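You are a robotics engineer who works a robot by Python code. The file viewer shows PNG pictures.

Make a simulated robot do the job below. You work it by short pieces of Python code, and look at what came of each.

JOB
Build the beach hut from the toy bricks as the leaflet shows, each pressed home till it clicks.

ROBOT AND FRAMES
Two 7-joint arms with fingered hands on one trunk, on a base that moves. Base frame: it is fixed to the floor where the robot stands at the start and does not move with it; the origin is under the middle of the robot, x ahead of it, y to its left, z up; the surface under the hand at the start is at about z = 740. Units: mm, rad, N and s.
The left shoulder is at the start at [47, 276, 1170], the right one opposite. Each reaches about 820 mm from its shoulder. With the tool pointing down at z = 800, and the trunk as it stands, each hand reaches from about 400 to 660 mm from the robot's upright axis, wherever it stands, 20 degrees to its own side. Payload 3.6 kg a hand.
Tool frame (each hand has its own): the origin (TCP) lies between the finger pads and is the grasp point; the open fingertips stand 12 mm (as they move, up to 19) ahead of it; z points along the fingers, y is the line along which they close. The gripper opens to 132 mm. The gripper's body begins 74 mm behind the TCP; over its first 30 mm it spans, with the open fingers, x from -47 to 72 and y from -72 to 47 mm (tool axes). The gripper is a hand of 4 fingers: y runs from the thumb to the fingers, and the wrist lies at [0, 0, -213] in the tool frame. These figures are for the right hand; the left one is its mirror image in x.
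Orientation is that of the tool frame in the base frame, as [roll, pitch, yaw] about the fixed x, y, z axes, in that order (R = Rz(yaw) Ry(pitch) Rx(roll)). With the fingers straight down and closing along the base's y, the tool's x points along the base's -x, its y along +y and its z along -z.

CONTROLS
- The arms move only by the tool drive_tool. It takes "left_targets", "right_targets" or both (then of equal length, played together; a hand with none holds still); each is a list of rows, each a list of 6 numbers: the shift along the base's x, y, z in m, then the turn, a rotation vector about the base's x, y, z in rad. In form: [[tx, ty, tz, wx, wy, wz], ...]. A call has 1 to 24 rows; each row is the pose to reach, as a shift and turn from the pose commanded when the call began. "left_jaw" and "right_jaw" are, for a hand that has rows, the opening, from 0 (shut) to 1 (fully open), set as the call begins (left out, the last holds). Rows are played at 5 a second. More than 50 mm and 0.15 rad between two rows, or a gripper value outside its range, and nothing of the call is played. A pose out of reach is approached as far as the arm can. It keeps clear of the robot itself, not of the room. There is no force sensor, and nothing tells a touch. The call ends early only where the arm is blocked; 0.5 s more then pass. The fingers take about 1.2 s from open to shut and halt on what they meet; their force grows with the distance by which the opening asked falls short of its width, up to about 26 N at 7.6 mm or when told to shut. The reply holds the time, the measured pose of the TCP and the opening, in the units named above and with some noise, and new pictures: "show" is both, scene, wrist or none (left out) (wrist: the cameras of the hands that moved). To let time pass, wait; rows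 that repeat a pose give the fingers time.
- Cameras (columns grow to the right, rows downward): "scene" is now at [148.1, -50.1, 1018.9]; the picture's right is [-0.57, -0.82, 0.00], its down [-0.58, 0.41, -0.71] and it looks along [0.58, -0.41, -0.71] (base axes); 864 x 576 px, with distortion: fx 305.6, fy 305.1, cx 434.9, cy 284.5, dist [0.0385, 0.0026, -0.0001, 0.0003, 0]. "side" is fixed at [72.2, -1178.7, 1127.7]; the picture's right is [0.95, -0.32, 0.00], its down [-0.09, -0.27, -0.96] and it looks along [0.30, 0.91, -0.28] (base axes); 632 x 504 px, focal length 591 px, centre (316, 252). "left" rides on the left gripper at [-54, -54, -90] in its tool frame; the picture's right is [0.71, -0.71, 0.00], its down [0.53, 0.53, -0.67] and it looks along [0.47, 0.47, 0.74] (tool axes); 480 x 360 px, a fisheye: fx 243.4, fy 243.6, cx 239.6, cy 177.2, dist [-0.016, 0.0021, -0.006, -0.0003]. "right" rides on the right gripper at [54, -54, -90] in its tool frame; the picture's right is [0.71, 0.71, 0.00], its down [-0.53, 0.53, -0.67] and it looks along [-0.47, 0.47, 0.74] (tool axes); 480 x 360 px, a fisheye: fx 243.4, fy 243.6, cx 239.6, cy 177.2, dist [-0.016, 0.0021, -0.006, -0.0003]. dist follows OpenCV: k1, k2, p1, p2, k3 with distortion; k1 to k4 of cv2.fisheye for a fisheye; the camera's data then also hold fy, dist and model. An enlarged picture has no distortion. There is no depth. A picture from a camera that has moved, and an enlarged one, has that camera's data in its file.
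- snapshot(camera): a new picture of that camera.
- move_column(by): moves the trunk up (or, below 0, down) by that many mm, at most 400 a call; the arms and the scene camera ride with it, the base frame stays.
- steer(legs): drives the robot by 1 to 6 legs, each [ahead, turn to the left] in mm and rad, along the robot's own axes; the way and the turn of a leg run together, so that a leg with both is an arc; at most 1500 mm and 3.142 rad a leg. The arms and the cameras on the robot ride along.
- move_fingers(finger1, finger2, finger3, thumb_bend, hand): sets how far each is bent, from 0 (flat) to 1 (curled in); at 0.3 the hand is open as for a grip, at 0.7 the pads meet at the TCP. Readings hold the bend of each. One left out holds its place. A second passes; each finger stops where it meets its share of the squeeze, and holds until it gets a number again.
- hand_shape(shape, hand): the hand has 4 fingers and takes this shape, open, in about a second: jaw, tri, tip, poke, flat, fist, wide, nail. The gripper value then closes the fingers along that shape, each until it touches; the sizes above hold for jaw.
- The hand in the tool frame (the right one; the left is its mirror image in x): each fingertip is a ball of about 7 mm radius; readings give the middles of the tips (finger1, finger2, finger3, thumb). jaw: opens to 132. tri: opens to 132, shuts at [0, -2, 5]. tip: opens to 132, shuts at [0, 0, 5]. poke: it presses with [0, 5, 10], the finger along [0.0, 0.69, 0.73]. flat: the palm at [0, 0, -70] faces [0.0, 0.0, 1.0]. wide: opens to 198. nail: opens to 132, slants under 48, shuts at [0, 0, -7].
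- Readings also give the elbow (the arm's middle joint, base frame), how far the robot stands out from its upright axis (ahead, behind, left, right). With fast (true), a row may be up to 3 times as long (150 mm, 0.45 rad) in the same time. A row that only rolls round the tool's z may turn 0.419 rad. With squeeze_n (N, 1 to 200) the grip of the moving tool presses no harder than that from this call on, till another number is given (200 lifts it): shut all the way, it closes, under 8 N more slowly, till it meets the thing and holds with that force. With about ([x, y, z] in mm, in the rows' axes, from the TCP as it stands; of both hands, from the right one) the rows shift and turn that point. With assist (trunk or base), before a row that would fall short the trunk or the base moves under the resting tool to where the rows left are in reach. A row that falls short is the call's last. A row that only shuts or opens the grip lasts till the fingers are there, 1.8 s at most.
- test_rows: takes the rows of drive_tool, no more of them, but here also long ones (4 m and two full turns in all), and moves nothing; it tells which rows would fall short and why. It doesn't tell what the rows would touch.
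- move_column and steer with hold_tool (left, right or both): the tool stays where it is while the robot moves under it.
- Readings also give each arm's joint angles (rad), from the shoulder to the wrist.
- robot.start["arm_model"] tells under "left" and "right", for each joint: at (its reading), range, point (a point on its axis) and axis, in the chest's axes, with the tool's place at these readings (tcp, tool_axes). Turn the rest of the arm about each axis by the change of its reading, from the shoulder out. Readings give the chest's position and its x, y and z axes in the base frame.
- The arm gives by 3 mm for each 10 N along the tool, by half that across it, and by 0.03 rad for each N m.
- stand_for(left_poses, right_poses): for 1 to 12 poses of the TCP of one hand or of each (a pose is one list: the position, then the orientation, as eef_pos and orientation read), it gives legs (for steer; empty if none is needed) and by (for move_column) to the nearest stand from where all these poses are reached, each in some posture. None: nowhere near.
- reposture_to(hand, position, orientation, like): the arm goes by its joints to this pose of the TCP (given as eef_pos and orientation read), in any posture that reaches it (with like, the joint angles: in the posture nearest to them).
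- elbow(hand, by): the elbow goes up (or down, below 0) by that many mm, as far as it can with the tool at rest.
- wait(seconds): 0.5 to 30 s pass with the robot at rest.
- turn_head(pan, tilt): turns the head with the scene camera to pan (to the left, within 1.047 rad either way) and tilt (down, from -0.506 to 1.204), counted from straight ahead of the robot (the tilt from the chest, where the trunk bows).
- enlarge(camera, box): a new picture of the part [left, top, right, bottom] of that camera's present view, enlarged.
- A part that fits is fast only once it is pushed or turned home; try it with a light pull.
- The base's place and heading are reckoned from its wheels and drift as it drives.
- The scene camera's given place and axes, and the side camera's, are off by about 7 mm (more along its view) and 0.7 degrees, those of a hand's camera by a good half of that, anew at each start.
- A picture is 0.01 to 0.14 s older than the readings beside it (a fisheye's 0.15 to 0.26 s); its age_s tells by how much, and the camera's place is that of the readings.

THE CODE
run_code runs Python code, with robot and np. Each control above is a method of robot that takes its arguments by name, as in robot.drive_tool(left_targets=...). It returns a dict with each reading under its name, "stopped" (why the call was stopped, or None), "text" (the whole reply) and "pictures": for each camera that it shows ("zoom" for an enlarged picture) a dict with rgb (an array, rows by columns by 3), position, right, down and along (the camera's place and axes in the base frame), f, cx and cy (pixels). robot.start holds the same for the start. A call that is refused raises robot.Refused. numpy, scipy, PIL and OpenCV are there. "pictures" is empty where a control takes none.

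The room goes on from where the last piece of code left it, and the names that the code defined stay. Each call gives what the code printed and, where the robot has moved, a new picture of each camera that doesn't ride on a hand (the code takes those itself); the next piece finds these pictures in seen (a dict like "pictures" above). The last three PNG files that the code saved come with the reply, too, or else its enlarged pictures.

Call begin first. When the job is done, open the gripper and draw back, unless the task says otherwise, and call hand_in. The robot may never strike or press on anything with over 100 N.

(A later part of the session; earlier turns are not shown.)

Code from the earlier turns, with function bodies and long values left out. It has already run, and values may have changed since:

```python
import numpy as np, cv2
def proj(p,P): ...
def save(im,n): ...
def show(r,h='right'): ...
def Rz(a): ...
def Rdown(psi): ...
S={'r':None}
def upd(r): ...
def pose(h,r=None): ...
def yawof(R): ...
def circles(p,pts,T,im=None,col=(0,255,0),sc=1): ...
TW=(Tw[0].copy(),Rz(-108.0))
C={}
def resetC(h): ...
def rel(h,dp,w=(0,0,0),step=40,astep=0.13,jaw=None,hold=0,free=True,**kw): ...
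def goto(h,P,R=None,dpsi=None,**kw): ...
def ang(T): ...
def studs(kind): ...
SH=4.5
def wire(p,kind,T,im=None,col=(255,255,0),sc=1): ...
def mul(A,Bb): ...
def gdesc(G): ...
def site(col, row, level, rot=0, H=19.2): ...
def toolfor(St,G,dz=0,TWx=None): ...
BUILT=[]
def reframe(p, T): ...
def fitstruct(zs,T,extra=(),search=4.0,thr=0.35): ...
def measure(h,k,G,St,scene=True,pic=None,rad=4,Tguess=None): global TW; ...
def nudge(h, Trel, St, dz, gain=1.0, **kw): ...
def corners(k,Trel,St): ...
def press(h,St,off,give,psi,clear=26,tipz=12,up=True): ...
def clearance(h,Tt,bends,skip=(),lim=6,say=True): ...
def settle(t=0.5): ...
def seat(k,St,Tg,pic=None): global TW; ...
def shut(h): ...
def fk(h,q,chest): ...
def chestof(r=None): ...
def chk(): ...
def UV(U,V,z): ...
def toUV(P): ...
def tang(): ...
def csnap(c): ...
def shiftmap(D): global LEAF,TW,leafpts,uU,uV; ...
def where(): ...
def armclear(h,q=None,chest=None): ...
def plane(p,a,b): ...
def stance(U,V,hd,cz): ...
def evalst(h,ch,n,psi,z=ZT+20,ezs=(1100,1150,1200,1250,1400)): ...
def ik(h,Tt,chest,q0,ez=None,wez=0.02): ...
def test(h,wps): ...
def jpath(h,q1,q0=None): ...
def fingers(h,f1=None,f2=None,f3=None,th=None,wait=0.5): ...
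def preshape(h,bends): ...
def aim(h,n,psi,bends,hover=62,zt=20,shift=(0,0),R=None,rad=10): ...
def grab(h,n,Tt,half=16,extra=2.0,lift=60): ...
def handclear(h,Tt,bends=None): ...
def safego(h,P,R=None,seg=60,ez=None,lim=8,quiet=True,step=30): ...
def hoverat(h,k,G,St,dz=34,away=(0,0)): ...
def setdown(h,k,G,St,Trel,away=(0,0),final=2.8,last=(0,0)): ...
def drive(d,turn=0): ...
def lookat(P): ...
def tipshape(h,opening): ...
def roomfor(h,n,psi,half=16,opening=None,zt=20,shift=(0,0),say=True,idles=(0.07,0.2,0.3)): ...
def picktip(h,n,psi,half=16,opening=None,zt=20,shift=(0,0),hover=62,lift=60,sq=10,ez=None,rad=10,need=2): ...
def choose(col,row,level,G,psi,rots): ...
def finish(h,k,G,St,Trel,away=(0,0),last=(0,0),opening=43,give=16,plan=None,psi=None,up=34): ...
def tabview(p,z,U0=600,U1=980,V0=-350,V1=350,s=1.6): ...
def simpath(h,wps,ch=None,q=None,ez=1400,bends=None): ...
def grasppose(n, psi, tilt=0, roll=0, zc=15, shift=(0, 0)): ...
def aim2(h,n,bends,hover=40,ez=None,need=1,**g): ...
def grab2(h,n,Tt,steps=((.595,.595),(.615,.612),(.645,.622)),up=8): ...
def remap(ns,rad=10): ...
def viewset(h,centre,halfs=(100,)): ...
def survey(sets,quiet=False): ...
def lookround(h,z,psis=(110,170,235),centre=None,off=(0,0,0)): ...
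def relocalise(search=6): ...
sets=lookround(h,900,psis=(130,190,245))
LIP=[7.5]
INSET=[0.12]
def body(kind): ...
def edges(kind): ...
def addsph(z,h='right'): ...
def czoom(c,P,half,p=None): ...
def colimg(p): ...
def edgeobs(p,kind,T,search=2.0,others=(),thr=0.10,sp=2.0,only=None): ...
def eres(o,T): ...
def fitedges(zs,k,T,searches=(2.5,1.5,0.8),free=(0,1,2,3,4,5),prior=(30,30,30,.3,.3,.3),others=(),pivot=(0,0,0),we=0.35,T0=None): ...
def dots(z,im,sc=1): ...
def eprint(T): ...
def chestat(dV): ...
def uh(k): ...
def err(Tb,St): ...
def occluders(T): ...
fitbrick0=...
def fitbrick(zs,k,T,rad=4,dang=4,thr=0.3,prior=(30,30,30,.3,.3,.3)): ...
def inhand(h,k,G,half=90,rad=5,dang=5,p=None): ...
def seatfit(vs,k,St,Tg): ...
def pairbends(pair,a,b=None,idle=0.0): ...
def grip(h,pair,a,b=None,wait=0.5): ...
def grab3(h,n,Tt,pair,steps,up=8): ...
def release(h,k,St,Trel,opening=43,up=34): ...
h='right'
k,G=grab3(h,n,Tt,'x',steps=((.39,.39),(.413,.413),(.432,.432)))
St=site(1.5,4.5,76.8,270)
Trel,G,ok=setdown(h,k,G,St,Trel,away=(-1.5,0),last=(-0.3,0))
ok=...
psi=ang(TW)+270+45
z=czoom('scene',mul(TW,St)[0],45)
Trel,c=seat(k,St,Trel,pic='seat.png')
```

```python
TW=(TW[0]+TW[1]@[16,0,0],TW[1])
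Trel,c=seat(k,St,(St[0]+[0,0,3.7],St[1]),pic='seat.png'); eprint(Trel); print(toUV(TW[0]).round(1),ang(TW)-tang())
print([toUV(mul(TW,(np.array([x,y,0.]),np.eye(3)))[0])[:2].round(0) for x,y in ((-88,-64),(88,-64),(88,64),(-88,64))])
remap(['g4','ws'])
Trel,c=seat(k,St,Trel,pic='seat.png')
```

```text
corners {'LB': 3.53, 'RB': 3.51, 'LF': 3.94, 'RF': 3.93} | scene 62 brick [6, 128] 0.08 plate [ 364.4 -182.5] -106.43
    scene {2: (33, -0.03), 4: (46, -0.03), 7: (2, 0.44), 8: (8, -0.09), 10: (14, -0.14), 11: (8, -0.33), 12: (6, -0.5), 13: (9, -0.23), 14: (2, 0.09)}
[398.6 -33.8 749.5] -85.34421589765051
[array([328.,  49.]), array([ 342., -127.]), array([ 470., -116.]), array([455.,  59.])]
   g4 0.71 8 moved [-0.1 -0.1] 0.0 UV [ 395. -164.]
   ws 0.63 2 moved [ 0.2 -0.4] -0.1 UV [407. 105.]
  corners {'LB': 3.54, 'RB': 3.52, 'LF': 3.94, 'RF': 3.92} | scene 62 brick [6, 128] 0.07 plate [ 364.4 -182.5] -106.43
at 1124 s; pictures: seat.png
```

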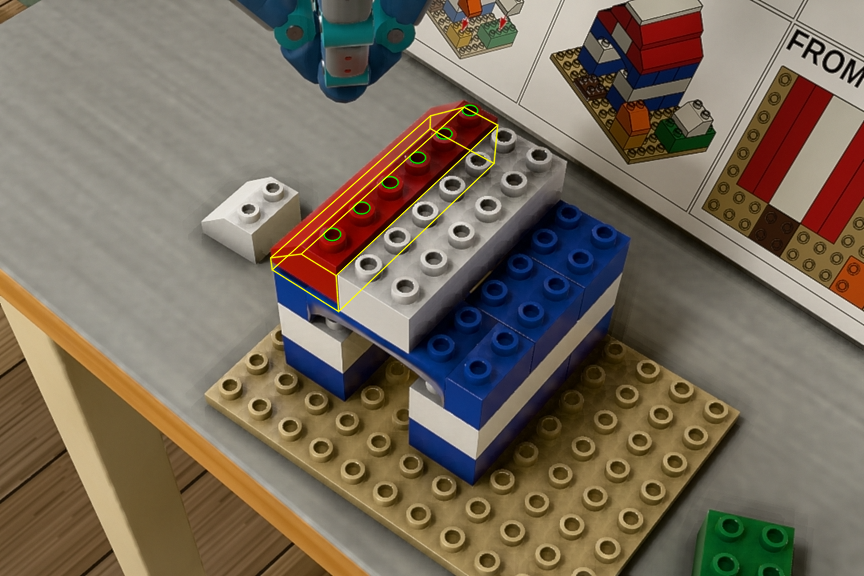

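```python
src=r'''
def press2(h,St,off,give,psi,clear=38,tipz=13.5,rest=4.0,R=None,pic=None):
    Pc=mul(TW,(St[0]+[off[0],off[1],0],St[1]))[0]; R=Rdown(psi) if R is None else R
    goto(h,[*Pc[:2],max(Pc[2]+clear,C[h][0][2])],R,step=20)
    goto(h,Pc+[0,0,tipz+rest+4],step=8); settle(); log=[]
    e=pose(h)[0]-(Pc+[0,0,tipz+rest+4])
    for g in [x for x in (0,4,8) if x<give-2]+[give]:
        r=goto(h,Pc+[0,0,tipz-g],step=3,free=False,hold=2 if g==give else 1)
        p=pose(h)[0]; log.append((g,round(float(p[2]-Pc[2]),1)))
        if r['stopped'] or p[2]-Pc[2]<tipz-3.2: print('  stopped early'); break
    print('  press',off,'tcp over studs by give',log,'side',((p-Pc)@TW[1])[:2].round(1))
    if pic: save(czoom('scene',Pc,45)['rgb'],pic)
    goto(h,Pc+[0,0,clear],step=6); settle()
'''
open('lib23.py','w').write(src); exec(src)
psi=ang(TW)+270+45
press2(h,St,(2,8),13,psi,pic='pr.png')
Trel,c=seat(k,St,Trel,pic='seat.png'); eprint(Trel)
```

```text
press (2, 8) tcp over studs by give [(0, 19.5), (4, 19.0), (8, 16.1), (13, 13.5)] side [-0.3  0.7]
  corners {'LB': 0.56, 'RB': 0.23, 'LF': 1.05, 'RF': 0.72} | scene 62 brick [6, 82] 0.12 plate [ 364.3 -182.5] -106.4
    scene {4: (38, -0.02), 7: (1, 0.22), 8: (4, -0.14), 10: (14, 0.14), 11: (8, -0.15), 12: (6, -0.05), 13: (9, -0.06), 14: (2, 0.23)}
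at 1132 s; pictures: scene, side, pr.png, seat.png
```

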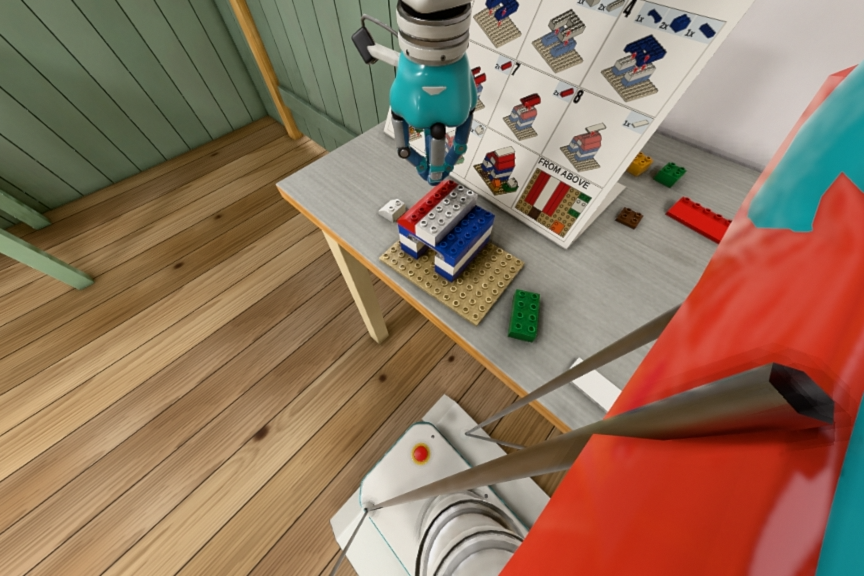

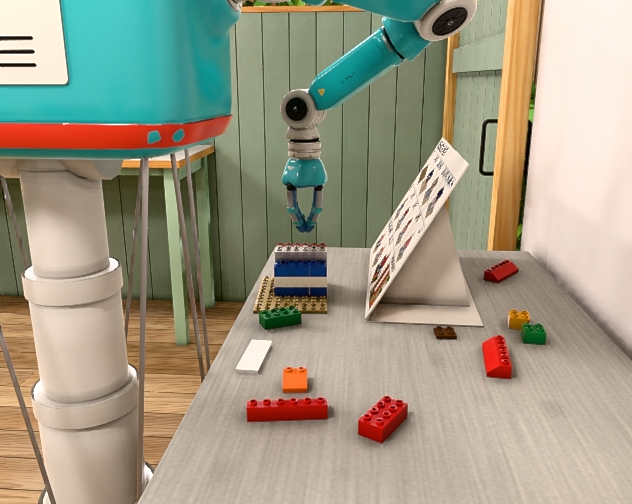

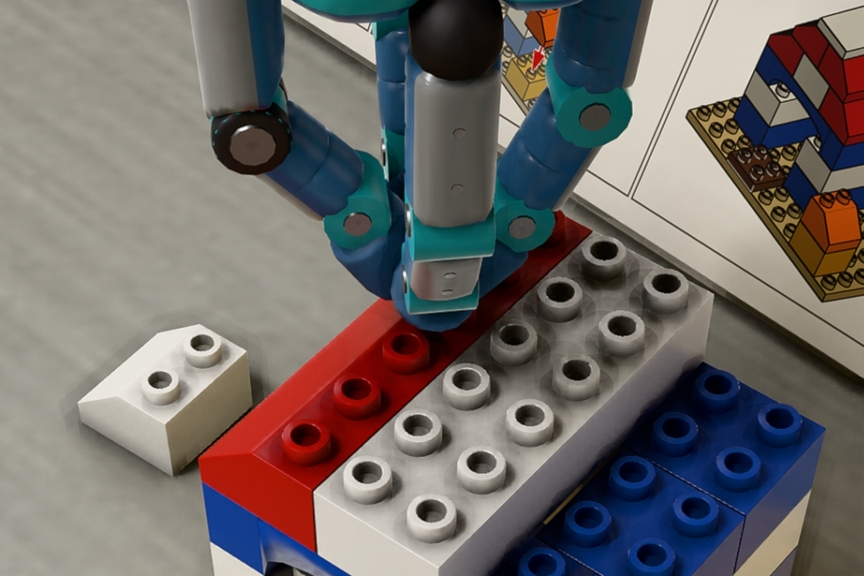

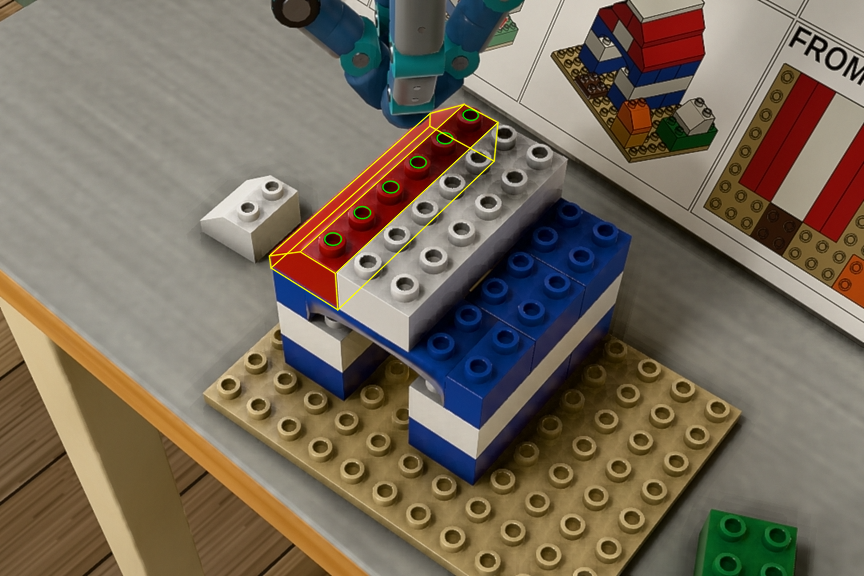

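```python
press2(h,St,(1.5,-24),15.5,psi,tipz=14,rest=1)
press2(h,St,(1.5,24),15.5,psi,tipz=14,rest=1)
Trel,c=seat(k,St,Trel); eprint(Trel)
src=r'''
def seat2(h,k,St,Tg,pic='seat.png',say=True):
    # scene and hand camera together; the hand is open over the part
    global TW
    Pc=mul(TW,St)[0]; z=czoom('scene',(TW[0]+Pc)/2,78); Ts,ns,es=fitstruct([z],TW,[(k,St)])
    TW=(Ts[0]*[1,1,0]+[0,0,TW[0][2]],Rz(ang(Ts))); vs=[reframe(z,Ts)]
    zs=viewset(h,Pc-[0,0,10]); Tp,n2,e2=fitstruct(zs,TW,[(k,St)]); vs.append(reframe(zs[0],Tp))
    T,n,e=seatfit(vs,k,St,Tg); c=corners(k,T,St); print('  corners',c,'| scene',ns,'hand',n2,'brick',n,'%.2f'%e)
    if say and k[0] in 'st': eprint(T)
    if pic: save(np.hstack([dots(v,wire(v,k,St,circles(v,studs(k),T,sc=720/v['rgb'].shape[0]),sc=720/v['rgb'].shape[0]),720/v['rgb'].shape[0]) for v in vs]),pic)
    return T,c
'''
open('lib24.py','w').write(src); exec(src)
Pc=mul(TW,St)[0]; goto(h,Pc+[0,0,55]); rel(h,[0,0,0],jaw=1.0); safego(h,Pc+TW[1]@[-45,0,32],Rdown(psi)); settle()
Trel,c=seat2(h,k,St,Trel)
```

```text
press (1.5, -24) tcp over studs by give [(0, 15.7), (4, 15.4), (8, 15.4), (15.5, 13.5)] side [-0.7  0.3]
  press (1.5, 24) tcp over studs by give [(0, 13.7), (4, 13.5), (8, 13.4), (15.5, 14.0)] side [0.3 0.2]
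  corners {'LB': 0.61, 'RB': 0.24, 'LF': 0.89, 'RF': 0.52} | scene 62 brick [6, 86] 0.11 plate [ 364.3 -182.2] -106.37
    scene {4: (46, 0.02), 7: (1, 0.19), 10: (14, 0.14), 11: (8, -0.14), 12: (6, 0.22), 13: (9, -0.16), 14: (2, 0.2)}
  at [406.  69. 858.] elbow z 1240.4 arm 166 hand (113, 'f2-leaflet') q [ 1.24  0.96 -1.77  1.81 -1.82  0.97  0.29]
  corners {'LB': 0.76, 'RB': 0.34, 'LF': 0.95, 'RF': 0.53} | scene 62 hand 24 brick [6, 5, 83, 132] 0.14
    scene {4: (34, 0.09), 7: (1, 0.29), 8: (9, -0.19), 10: (14, 0.18), 11: (8, -0.16), 12: (6, -0.51), 13: (9, -0.16), 14: (2, 0.23)}
    right {0: (46, -0.05), 2: (13, 0.08), 4: (41, 0.14), 7: (4, 0.34), 8: (9, 0.3), 9: (2, 0.4), 12: (6, -0.4), 13: (9, -0.37), 14: (2, 0.46)}
at 1151 s; pictures: scene, side, seat.png
```

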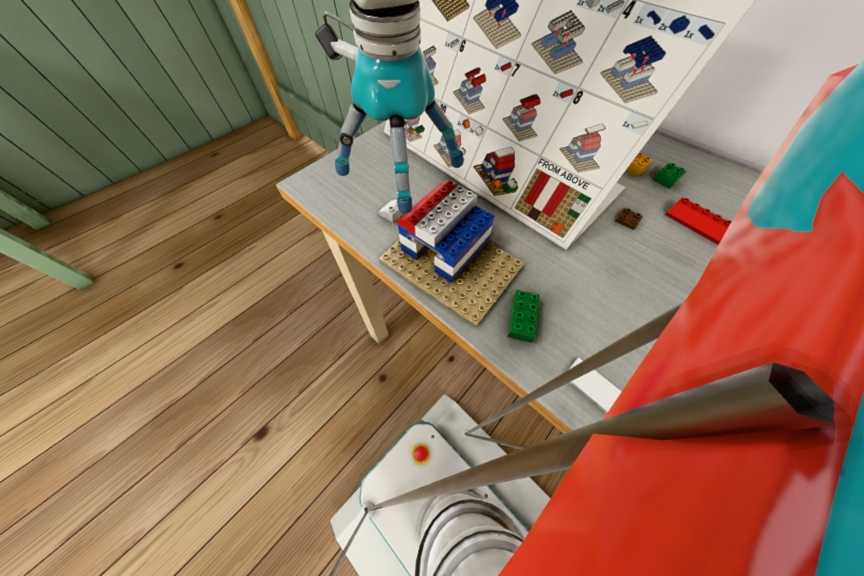

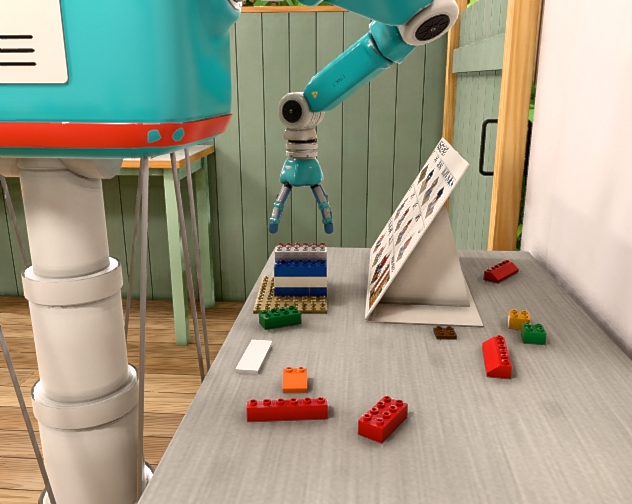

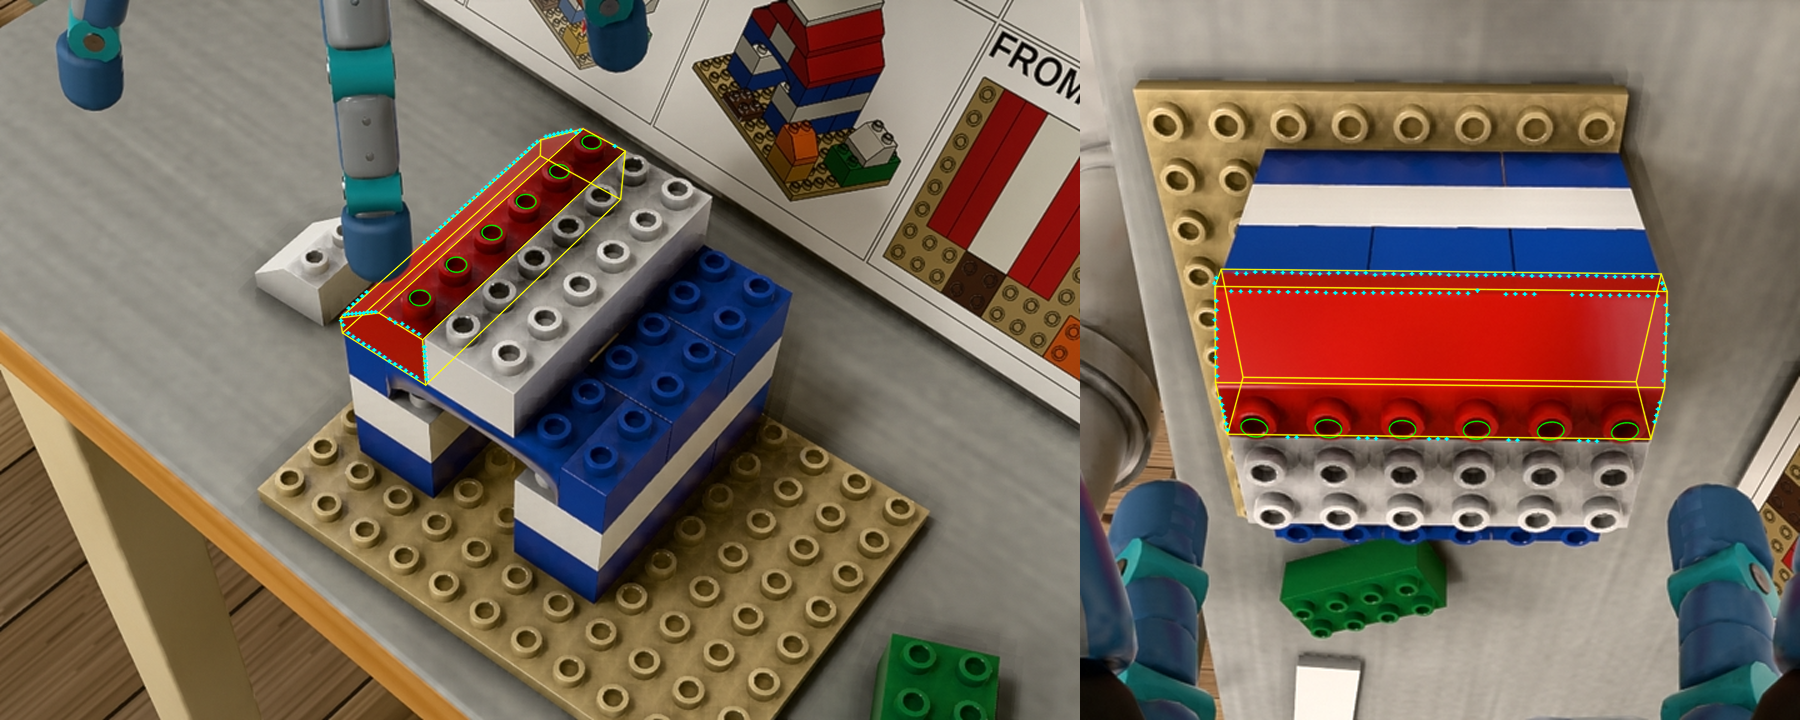

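```python
src=r'''
def P2W(x,y,z): return TW[0]+TW[1]@[x,y,z]
def wallview(v,x,y0,y1,z0,z1,s=12,axis=0):
    a=np.arange(y0,y1,1/s); b=np.arange(z1,z0,-1/s); A,Z=np.meshgrid(a,b)
    P=np.stack([np.full_like(A,x),A,Z] if axis==0 else [A,np.full_like(A,x),Z],-1)
    uv=proj(v,P).astype(np.float32); return cv2.remap(v['rgb'],uv[...,0],uv[...,1],cv2.INTER_CUBIC),a,b
def steps(im,a,b,levels,ys,win=2.5):
    L=np.log(im.astype(np.float32)+20); out={}
    for lv in levels:
        o=[]
        for y in ys:
            pr=L[:,np.abs(a-y)<4].mean(1); g=np.linalg.norm(pr[4:]-pr[:-4],axis=1); bb=b[2:-2]; m=np.abs(bb-lv)<win
            g=np.where(m,g,0); w=np.where(g>0.6*g.max(),g,0); o.append(round(float((w*bb).sum()/w.sum()-lv),2))
        out[lv]=o
    return out
'''
open('lib25.py','w').write(src); exec(src)
P=P2W(-150,16,50); clearance(h,(P,Rdown(psi)),[.3]*4,lim=20)
safego(h,[*P[:2],858]); safego(h,P,step=15); settle()
zs=viewset(h,P2W(-72,16,35)); Tp,n2,e2=fitstruct(zs,TW,[(k,St)]); print(n2,e2)
v=reframe(czoom(h,P2W(-72,16,35),85),Tp); im,a,b=wallview(v,-71.9,-38,70,-8,66)
print(steps(im,a,b,[-4.5,14.7,33.9,53.1,59.5],[-24,0,24,56])); save(im,'wall.png'); save(v['rgb'],'v.png')
```

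```text
clearance {'f2': (19.2, 'built9'), 'f3': (19.3, 'built8')}
  at [402. 117. 858.] elbow z 1233.0 arm 166 hand (114, 'f2-leaflet') q [ 1.25  0.87 -1.73  1.6  -1.71  0.99  0.13]
  at [402. 117. 799.] elbow z 1192.7 arm 139 hand (87, 'f2-leaflet') q [ 1.15  0.78 -1.74  1.45 -1.75  0.91  0.09]
10 0.035825290973299395
{-4.5: [1.06, 1.05, 1.0, 0.77], 14.7: [0.68, 0.63, 0.62, 0.62], 33.9: [0.9, 0.81, 0.93, 0.84], 53.1: [0.76, 0.72, 0.6, 0.8], 59.5: [1.21, 1.29, 1.04, 1.08]}
at 1154 s; pictures: scene, side, wall.png, v.png
```

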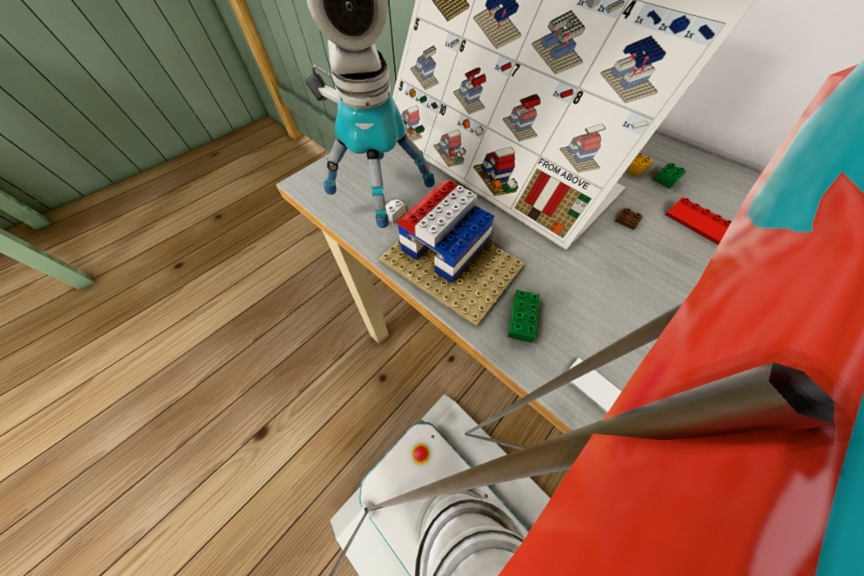

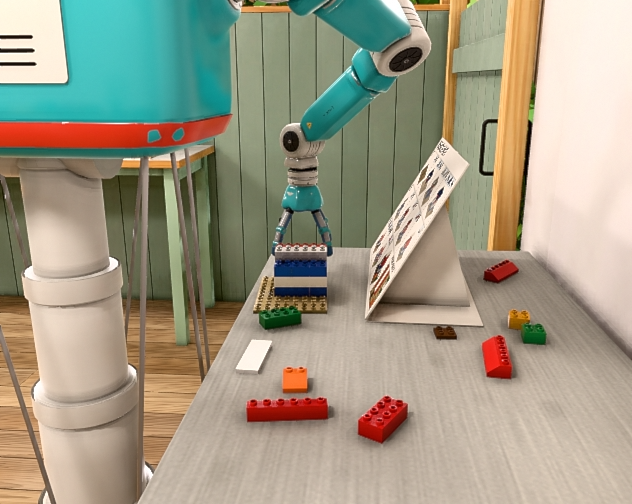

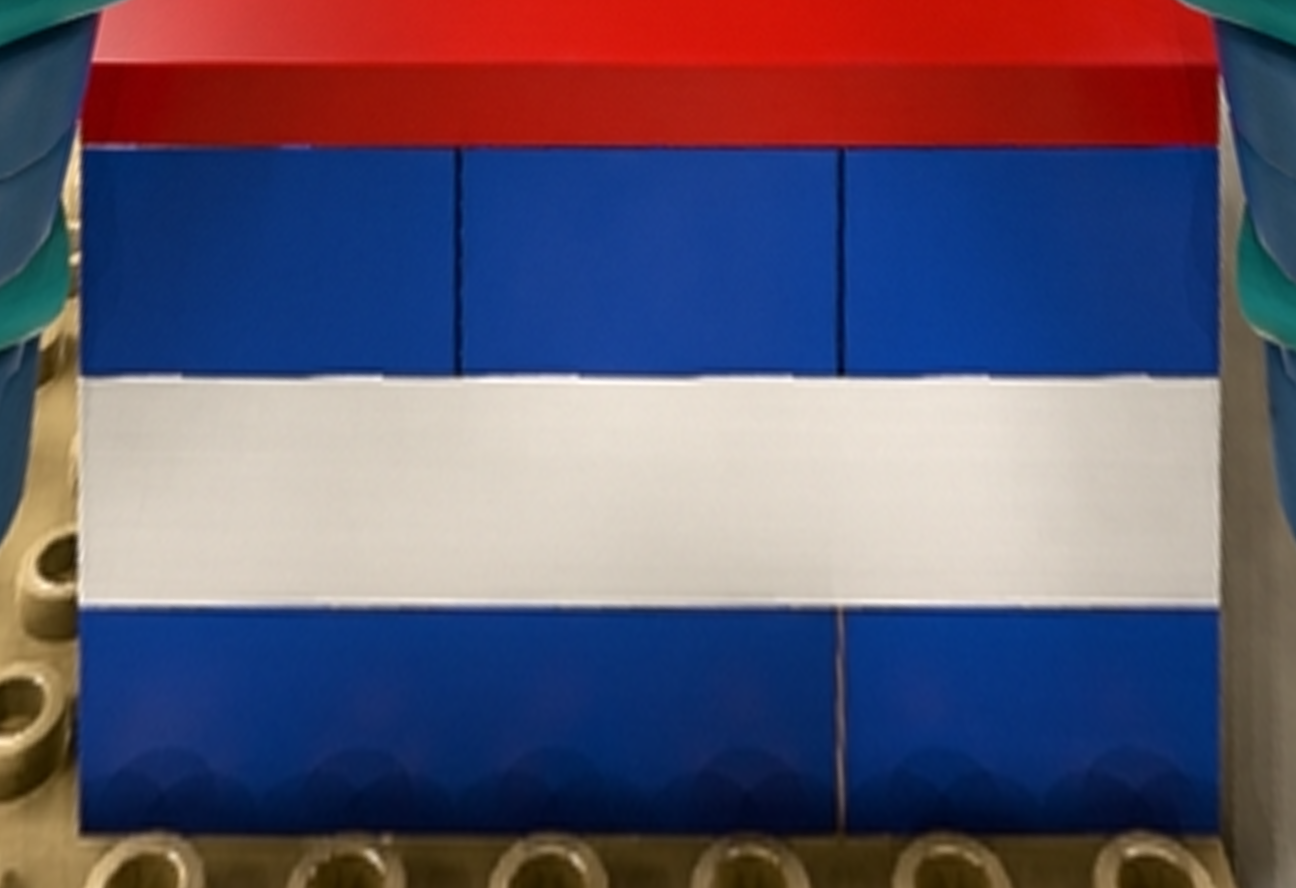

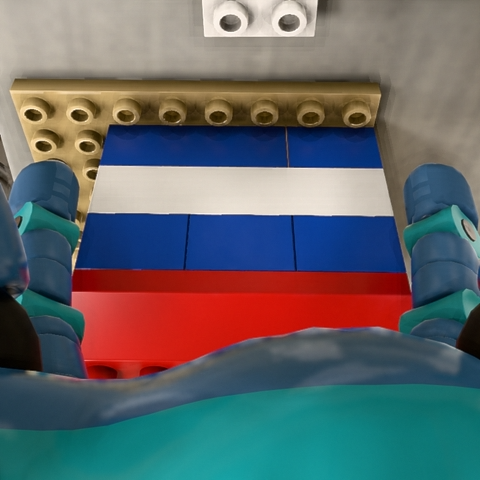

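```python
DIM={'gap':0.1}
def body(kind):
    L=int(kind[1])*8-DIM['gap']; W=16-DIM['gap']; H=6.4 if kind[0] in 'pt' else 19.2; t=-SH; b=t-H
    if kind[0]=='s': prof=[(-W,b),(W,b),(W,t),(0,t),(-W,b+LIP[0])]
    else: prof=[(-W,b),(W,b),(W,t),(-W,t)]
    n=len(prof); V=np.array([[sx*L,y,z] for sx in(-1,1) for y,z in prof])
    E=[(i+k*n,(i+1)%n+k*n) for i in range(n) for k in(0,1)]+[(i,i+n) for i in range(n)]
    return V,E
INSET[0]=0
TWold=(np.array([368.5,-163.8,TW[0][2]]),Rz(-105.74)); kk,Tw=BUILT[-1]; vv=[]
for zs_ in sets:
    T,ns,es=fitstruct(zs_,TWold); v=reframe(zs_[0],T); v.pop('sph',None); vv.append(v)
Tb,nn,e=fitbrick0(vv,kk,Tw,rad=2,dang=1); print(err(Tb,Tw),nn)
for SH in (4.5,4.2,4.0,3.8):
    o=[]
    for gp in (0.1,0.2,0.3,0.4):
        DIM['gap']=gp; r=np.concatenate([eres(e_,Tb)[e_['w']>0.6] for e_ in (edgeobs(v,kk,Tb,1.0,BUILT[:-1]) for v in vv) if e_ is not None]); o.append(round(float(np.mean(np.minimum(np.abs(r),0.4))),3))
    print(SH,o,len(r))
SH=4.5; DIM['gap']=0.1
```

```text
(array([ 0.02525005, -0.00152209,  0.0414334 ]), array([ 0.00685388, -0.13945623, -0.01968482])) [12, 12, 12]
4.5 [0.197, 0.227, 0.276, 0.338] 186
4.2 [0.122, 0.147, 0.226, 0.325] 191
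4.0 [0.094, 0.098, 0.181, 0.288] 195
3.8 [0.107, 0.078, 0.142, 0.242] 197
at 1154 s; pictures: none, as the robot has not moved
```

```python
for SH in (4.0,3.9,3.8,3.7,3.6):
    o=[]
    for gp in (0.1,0.15,0.2,0.25):
        DIM['gap']=gp; r=np.concatenate([eres(e_,Tb)[e_['w']>0.6] for e_ in (edgeobs(v,kk,Tb,1.0,BUILT[:-1]) for v in vv) if e_ is not None]); o.append(round(float(np.mean(np.minimum(np.abs(r),0.4))),3))
    print(SH,o,len(r))
SH=3.85; DIM['gap']=0.17; LIP[0]=6.85
Pc=mul(TW,St)[0]; safego(h,[*C[h][0][:2],862],step=15); safego(h,Pc+TW[1]@[-35,0,36],Rdown(psi)); settle()
for lip in (6.4,6.85,7.2):
    LIP[0]=lip; Trel,c=seat2(h,k,St,St)
LIP[0]=6.85
```

```text
4.0 [0.094, 0.09, 0.098, 0.132] 199
3.9 [0.093, 0.078, 0.087, 0.114] 200
3.8 [0.107, 0.079, 0.078, 0.104] 204
3.7 [0.127, 0.095, 0.083, 0.096] 206
3.6 [0.151, 0.118, 0.101, 0.104] 209
  at [402. 117. 862.] elbow z 1239.8 arm 156 hand (90, 'f2-leaflet') q [ 1.26  0.88 -1.74  1.61 -1.7   0.98  0.13]
  at [407.  59. 862.] elbow z 1247.0 arm 167 hand (114, 'f2-leaflet') q [ 1.24  0.98 -1.78  1.86 -1.85  0.98  0.32]
  corners {'LB': 0.0, 'RB': 0.0, 'LF': 0.0, 'RF': 0.0} | scene 63 hand 23 brick [6, 6, 78, 142] 0.20
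    scene {4: (28, -0.04), 7: (2, 0.6), 8: (9, -0.03), 10: (14, 0.1), 11: (8, -0.36), 12: (6, -0.07), 13: (9, -0.15), 14: (2, 0.3)}
    right {0: (46, 0.16), 2: (18, 0.02), 4: (44, 0.5), 7: (6, 0.38), 8: (9, -0.1), 9: (2, 0.4), 12: (6, -0.48), 13: (9, -0.34), 14: (2, -0.5)}
  corners {'LB': 0.0, 'RB': 0.0, 'LF': 0.0, 'RF': 0.0} | scene 62 hand 23 brick [6, 6, 76, 140] 0.20
    scene {4: (28, 0.24), 7: (2, 0.6), 8: (8, 0.24), 10: (14, 0.1), 11: (8, -0.35), 12: (6, -0.07), 13: (8, -0.01), 14: (2, 0.22)}
    right {0: (46, 0.16), 2: (18, 0.03), 4: (44, 0.24), 7: (6, 0.38), 8: (8, -0.07), 9: (2, 0.4), 12: (6, -0.48), 13: (8, -0.4), 14: (2, -0.55)}
  corners {'LB': 0.0, 'RB': 0.0, 'LF': 0.0, 'RF': 0.0} | scene 62 hand 23 brick [6, 6, 76, 140] 0.16
    scene {4: (28, 0.4), 7: (2, 0.6), 8: (8, 0.3), 10: (14, 0.1), 11: (8, -0.36), 12: (6, -0.07), 13: (8, 0.08), 14: (2, 0.22)}
    right {0: (46, 0.19), 2: (18, 0.03), 4: (44, 0.04), 7: (6, 0.38), 8: (8, -0.01), 9: (2, 0.39), 12: (6, -0.48), 13: (8, -0.43), 14: (2, -0.55)}
at 1157 s; pictures: scene, side, seat.png
```

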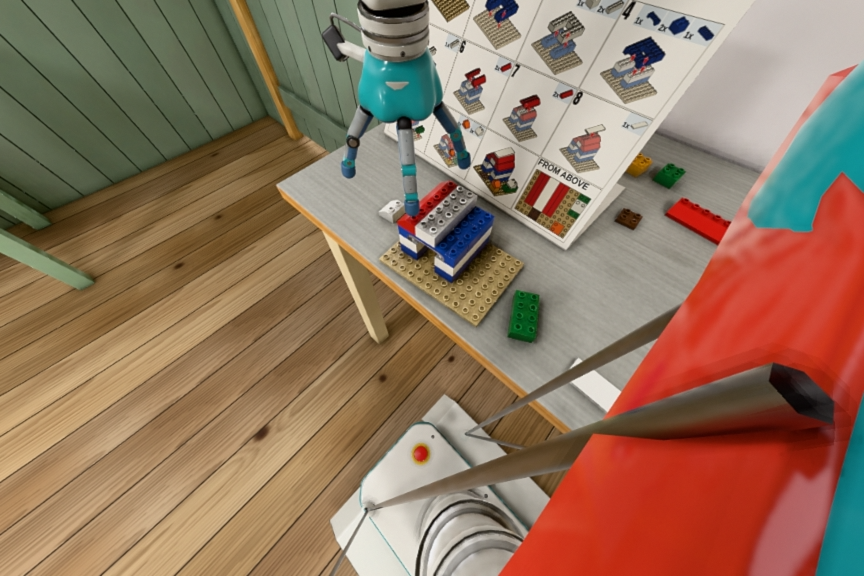

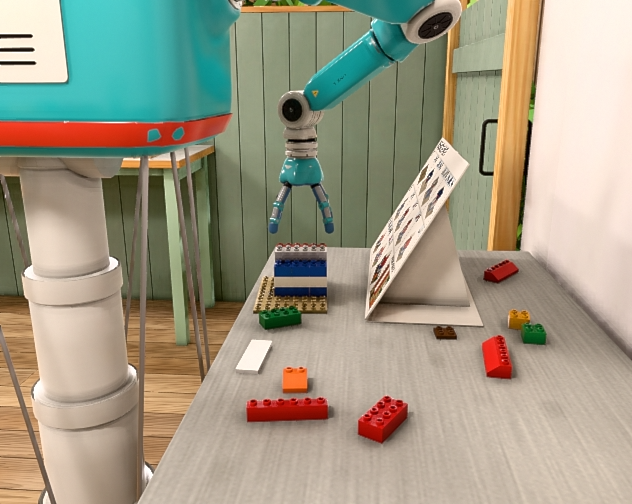

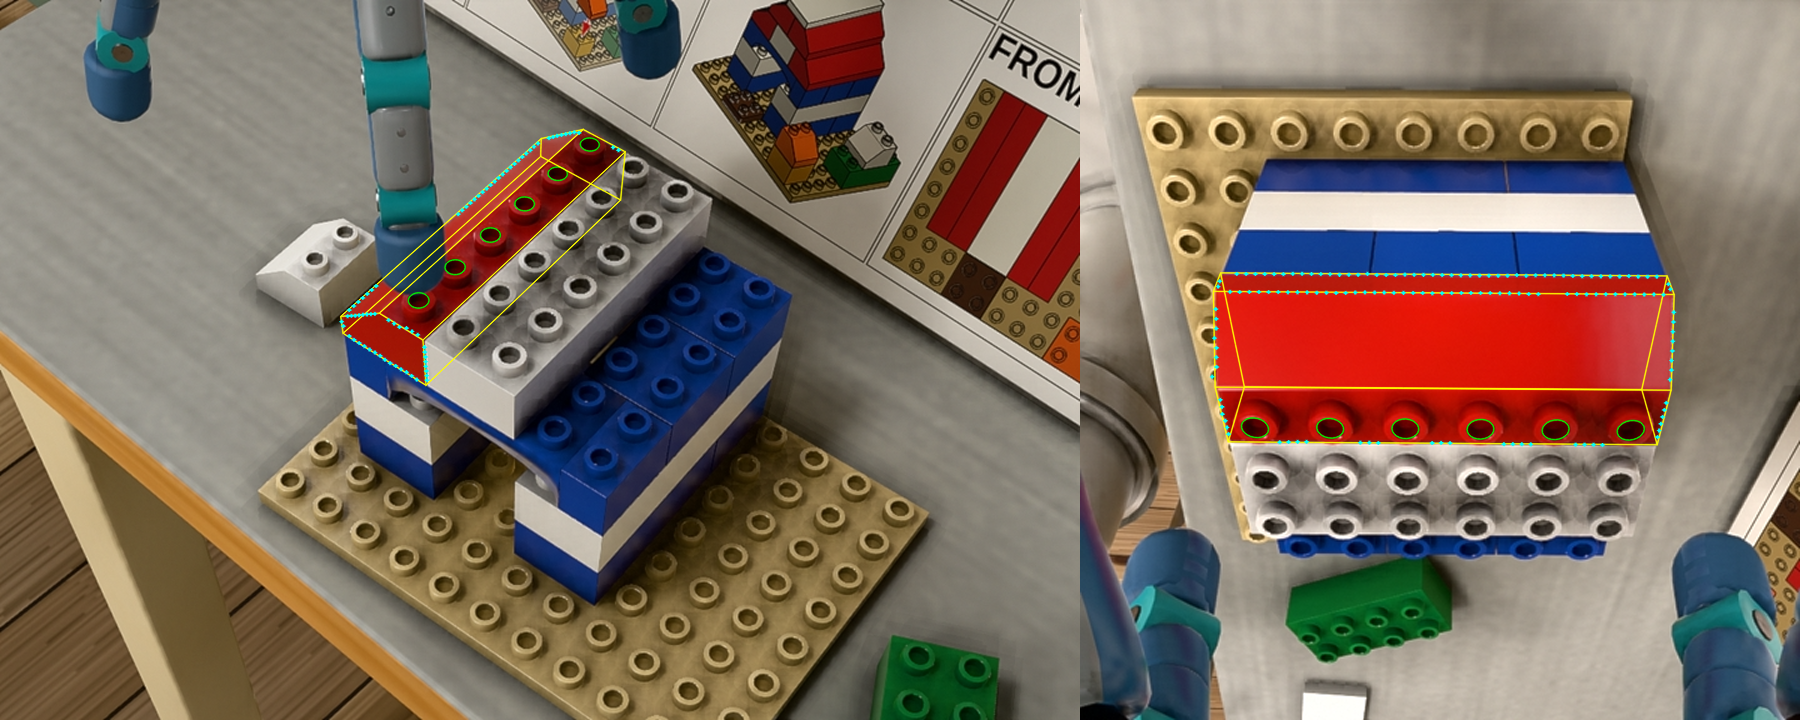

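```python
s=open('lib21.py').read()
s=s.replace("s=least_squares(res,x[free],loss","x0=x[free].copy(); s=least_squares(lambda y:res(y+x0),np.zeros(len(free)),loss").replace("x[free]=s.x; T=at(x)","x[free]=s.x+x0; T=at(x)")
s=s.replace("LIP=[6.4]; INSET=[0.05]","LIP=[7.0]; INSET=[0.0]; SH=3.85").replace("L=int(kind[1])*8-0.1; W=15.9;","L=int(kind[1])*8-0.2; W=15.83;")
open('lib21.py','w').write(s); exec(s)
Trel,c=seat2(h,k,St,St)
Trel,_=measure(h,k,None,St,Tguess=St); eprint(Trel); print(corners(k,Trel,St))
```

```text
corners {'LB': 0.05, 'RB': -0.0, 'LF': 0.1, 'RF': 0.05} | scene 63 hand 23 brick [6, 6, 76, 141] 0.14
    scene {4: (28, 0.31), 7: (2, 0.5), 8: (8, 0.26), 10: (14, 0.13), 11: (8, -0.3), 12: (6, -0.0), 13: (8, 0.1), 14: (2, 0.2)}
    right {0: (46, 0.1), 2: (18, -0.03), 4: (45, 0.07), 7: (6, 0.36), 8: (8, -0.06), 9: (2, 0.36), 12: (6, -0.45), 13: (8, -0.37), 14: (2, -0.5)}
  off [ 0.26  0.07 -0.04] deg [ 0.   -0.5  -0.02] | hand 68/0.04 scene 61/0.04 brick [6, 6, 104, 76] 0.11
    right {0: (13, 0.15), 2: (18, -0.09), 4: (42, 0.09), 7: (6, 0.44), 8: (8, 0.0), 9: (1, 0.36), 12: (6, -0.36), 13: (8, -0.25), 14: (2, -0.33)}
    scene {4: (28, 0.03), 7: (2, 0.61), 8: (8, 0.17), 10: (14, 0.15), 11: (8, -0.16), 12: (6, 0.05), 13: (8, -0.03), 14: (2, 0.03)}
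{'LB': -0.11, 'RB': 0.03, 'LF': -0.11, 'RF': 0.03}
at 1157 s; pictures: seat.png
```

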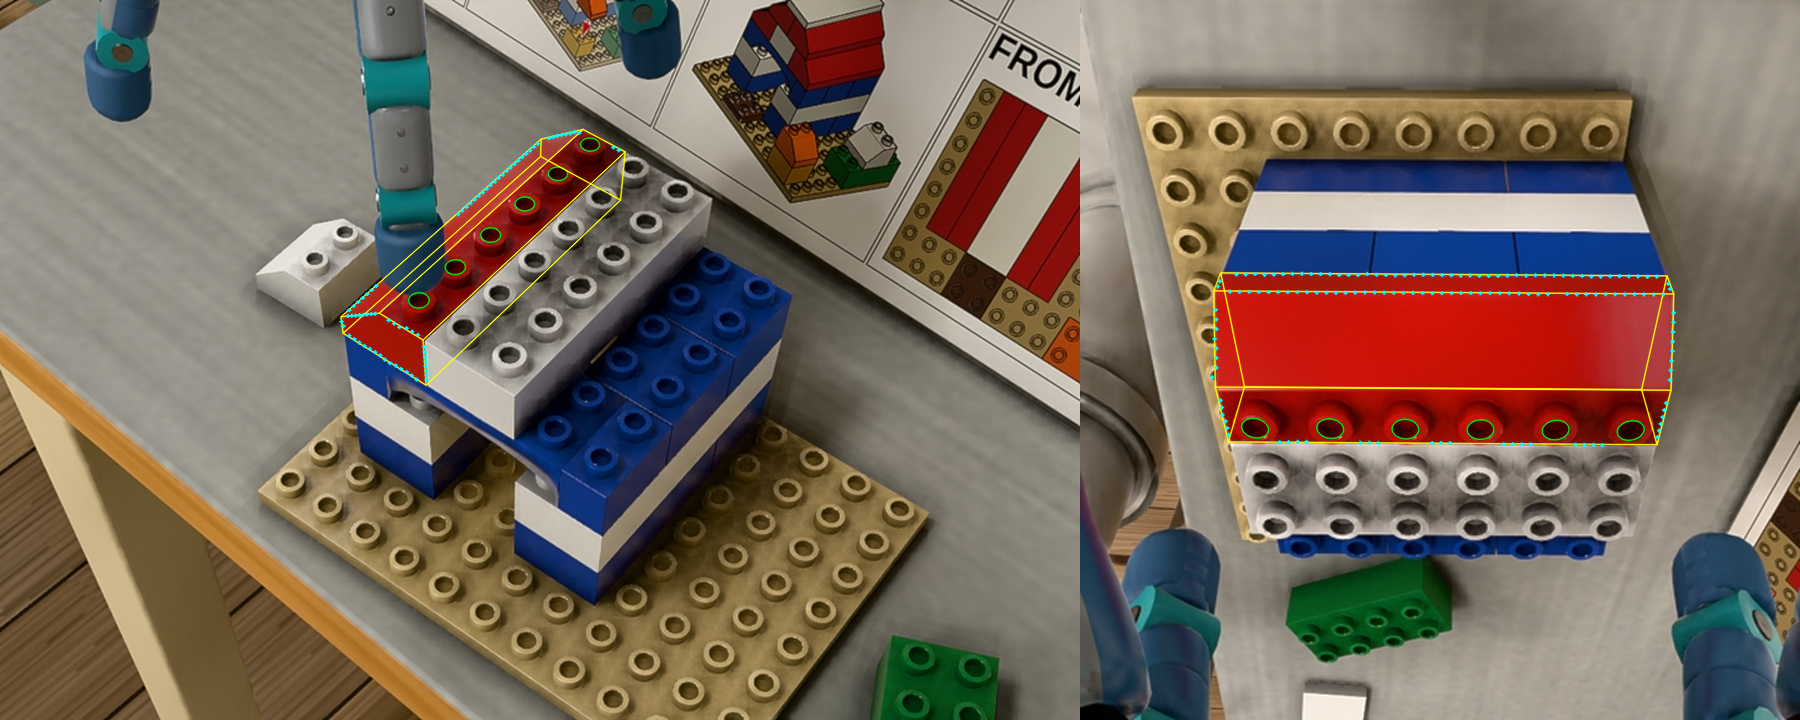

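```python
BUILT.append((k,St))
safego(h,UV(400,30,925),Rdown(215))
r=upd(robot.steer(legs=[[-195,0]])); resetC('right'); resetC('left'); where()
lookat(UV(470,-150,745)); relocalise(); remap(['rb','br','g4','g2'])
n='rb'; bends=pairbends('x',.355); g=dict(psi=264+tang(),zc=13.5,shift=(0,2.5))
Tt=grasppose(n,**g); clearance(h,Tt,bends,skip=[n],lim=30)
wps=[(UV(520,-300,890),Rdown(230)),(UV(680,-330,860),Tt[1]),(Tt[0]+[0,0,45],Tt[1]),Tt]
simpath(h,wps,ez=1250,bends=bends)
preshape(h,bends)
for P,R in wps[:2]: safego(h,P,R,ez=1200)
Tt=aim2(h,n,bends,hover=45,ez=1180,**g)
```

```text
at [400.  30. 925.] elbow z 1287.7 arm 184 hand (117, 'f2-leaflet') q [ 1.33  1.08 -1.75  2.07 -1.82  1.06  0.3 ]
base UV [ 128. -518.] heading 88.1
  drift at plate [-0.1  0.8  0. ] 0.09 60 0.06 z 749.9
base UV [ 128. -518.] heading 88.0
   rb 0.5 6 moved [ 0.  -0.1] -0.1 UV [ 721. -276.]
   br 0.62 4 moved [ 0.1 -0.1] 0.0 UV [ 660. -189.]
   g4 0.69 8 moved [0.2 0. ] -0.0 UV [ 395. -164.]
   g2 0.61 4 moved [-0.6 -1.6] 0.1 UV [ 793. -195.]
  clearance {'f1': (5.7, 'table'), 'f2': (23.0, 'table'), 'f3': (5.7, 'table'), 'th': (23.0, 'table')}
   [ 520. -300.  890.] miss 0.0 elbow [ 719. -450. 1250.] [ 0.38  1.52 -1.09  2.35 -2.15  1.09 -0.22] arm 110 hand (102, 'f1-leaflet')
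   [ 680. -330.  860.] miss 0.0 elbow [ 720. -555. 1250.] [-0.47  1.5  -0.25  1.94 -1.9   0.94 -1.17] arm 109 hand (87, 'cam-leaflet')
   [ 723. -276.  802.] miss 0.0 elbow [ 718. -445. 1250.] [ 0.46  1.53 -1.38  1.58 -1.6   0.62 -1.32] arm 65 hand (39, 'cam-leaflet')
   [ 723. -276.  757.] miss 0.0 elbow [ 683. -343. 1249.] [ 1.05  1.27 -2.4   1.42 -0.86  0.2  -1.71] arm 68 hand (53, 'f1-leaflet')
  at [ 520. -300.  890.] elbow z 1308.0 arm 123 hand (99, 'f1-leaflet') q [ 1.08  1.55 -1.93  2.36 -2.23  0.86 -0.01]
  at [ 680. -330.  860.] elbow z 1334.0 arm 113 hand (87, 'cam-leaflet') q [ 1.04  1.75 -2.11  1.98 -1.84  0.48 -0.97]
  at [ 723. -276.  802.] elbow z 1281.3 arm 65 hand (39, 'cam-leaflet') q [ 0.98  1.5  -2.1   1.58 -1.39  0.4  -1.35]
rb score 0.68 6 [ 577.09 -525.2   762.4 ] [   0.      0.   -117.05] err 0.02
  clearance {'f1': (5.7, 'table'), 'f3': (5.7, 'table')}
at 1175 s; pictures: scene, side, pick.png
```

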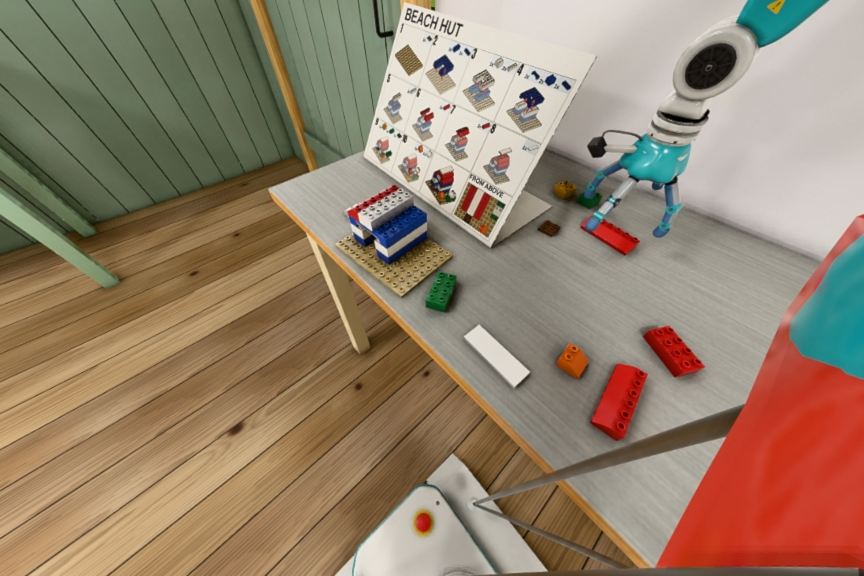

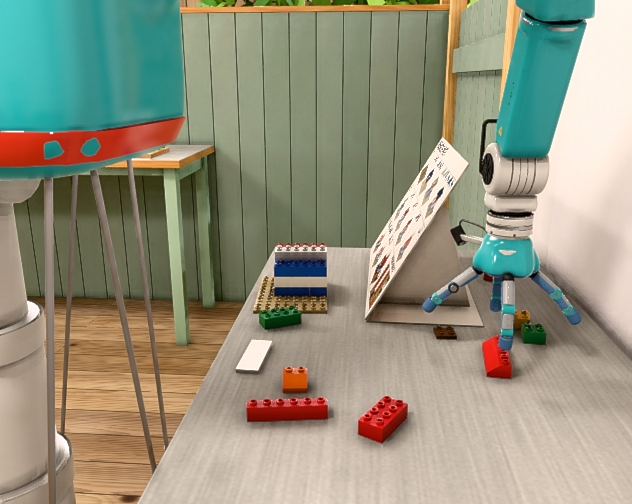

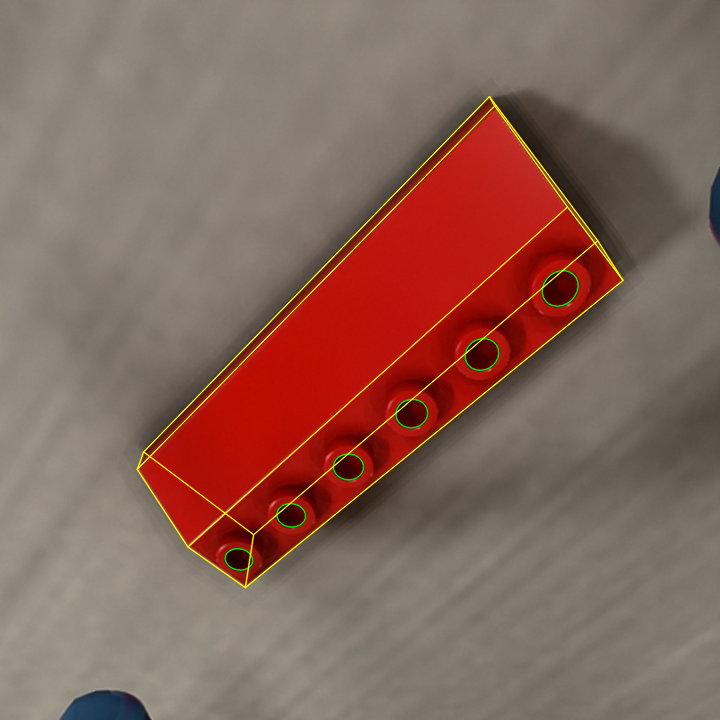

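```python
k,G=grab3(h,n,Tt,'x',steps=((.39,.39),(.413,.413),(.432,.432)))
St=site(5.5,4.5,76.8,90); Tt=toolfor(St,G,36); print(yawof(Tt[1]),toUV(Tt[0]))
safego(h,C[h][0]+[0,0,35],step=12)
safego(h,UV(640,-320,860),step=20)
simpath(h,[(UV(450,-200,890),Rdown(300)),(Tt[0]+[0,0,20],Tt[1]),Tt],ez=1260)
simpath(h,[Tt,toolfor(St,G,3)],ez=1260,ch=chestat(150))
```

```text
before (array([-7.72, -1.96,  1.16]), 'tilt', array([-8.69,  1.54]), 'yaw 179.30') [0, 105] 0.11
fingers 97.7 [0.43, 0.07, 0.42, 0.07] [[51.3, -0.1, 4.6], [-0.8, 95.5, -9.3], [-52.7, -0.8, 4.8], [-0.8, -98.0, -11.8]]
  in hand (array([-5.72, -1.83,  0.59]), 'tilt', array([-8.7 , -0.67]), 'yaw -179.64') [0, 87] 0.07 level [   8.73   -0.8  -117.45]
-15.960862494395139 [409.06700101 -38.75468443 862.65145988]
  at [ 723. -277.  800.] elbow z 1277.2 arm 67 hand (40, 'cam-leaflet') q [ 0.96  1.5  -2.08  1.58 -1.4   0.4  -1.35]
  at [ 640. -320.  860.] elbow z 1327.3 arm 87 hand (39, 'cam-leaflet') q [ 1.07  1.7  -2.1   2.07 -2.01  0.55 -0.72]
   [ 450. -200.  890.] miss 0.0 elbow [ 666. -312. 1260.] [ 1.1   1.23 -1.68  2.12 -1.98  1.03 -1.26] arm 150 hand (92, 'f2-leaflet')
   [409. -39. 883.] miss 0.0 elbow [ 538. -204. 1260.] [ 1.38  0.74 -1.88  1.26 -1.27  1.06 -2.59] arm 177 hand (120, 'brick-leaflet')
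   [409. -39. 863.] miss 0.0 elbow [ 521. -197. 1260.] [ 1.41  0.68 -2.02  1.2  -1.15  0.96 -2.64] arm 167 hand (110, 'brick-leaflet')
   [409. -39. 863.] miss 0.0 elbow [ 611.  -96. 1260.] [ 1.28  0.97 -1.89  1.91 -1.72  0.95 -2.06] arm 167 hand (110, 'brick-leaflet')
   [409. -39. 830.] miss 0.0 elbow [ 583.  -76. 1260.] [ 1.35  0.86 -2.08  1.82 -1.68  0.78 -2.05] arm 150 hand (93, 'brick-leaflet')
at 1188 s; pictures: scene, side, pick.png
```

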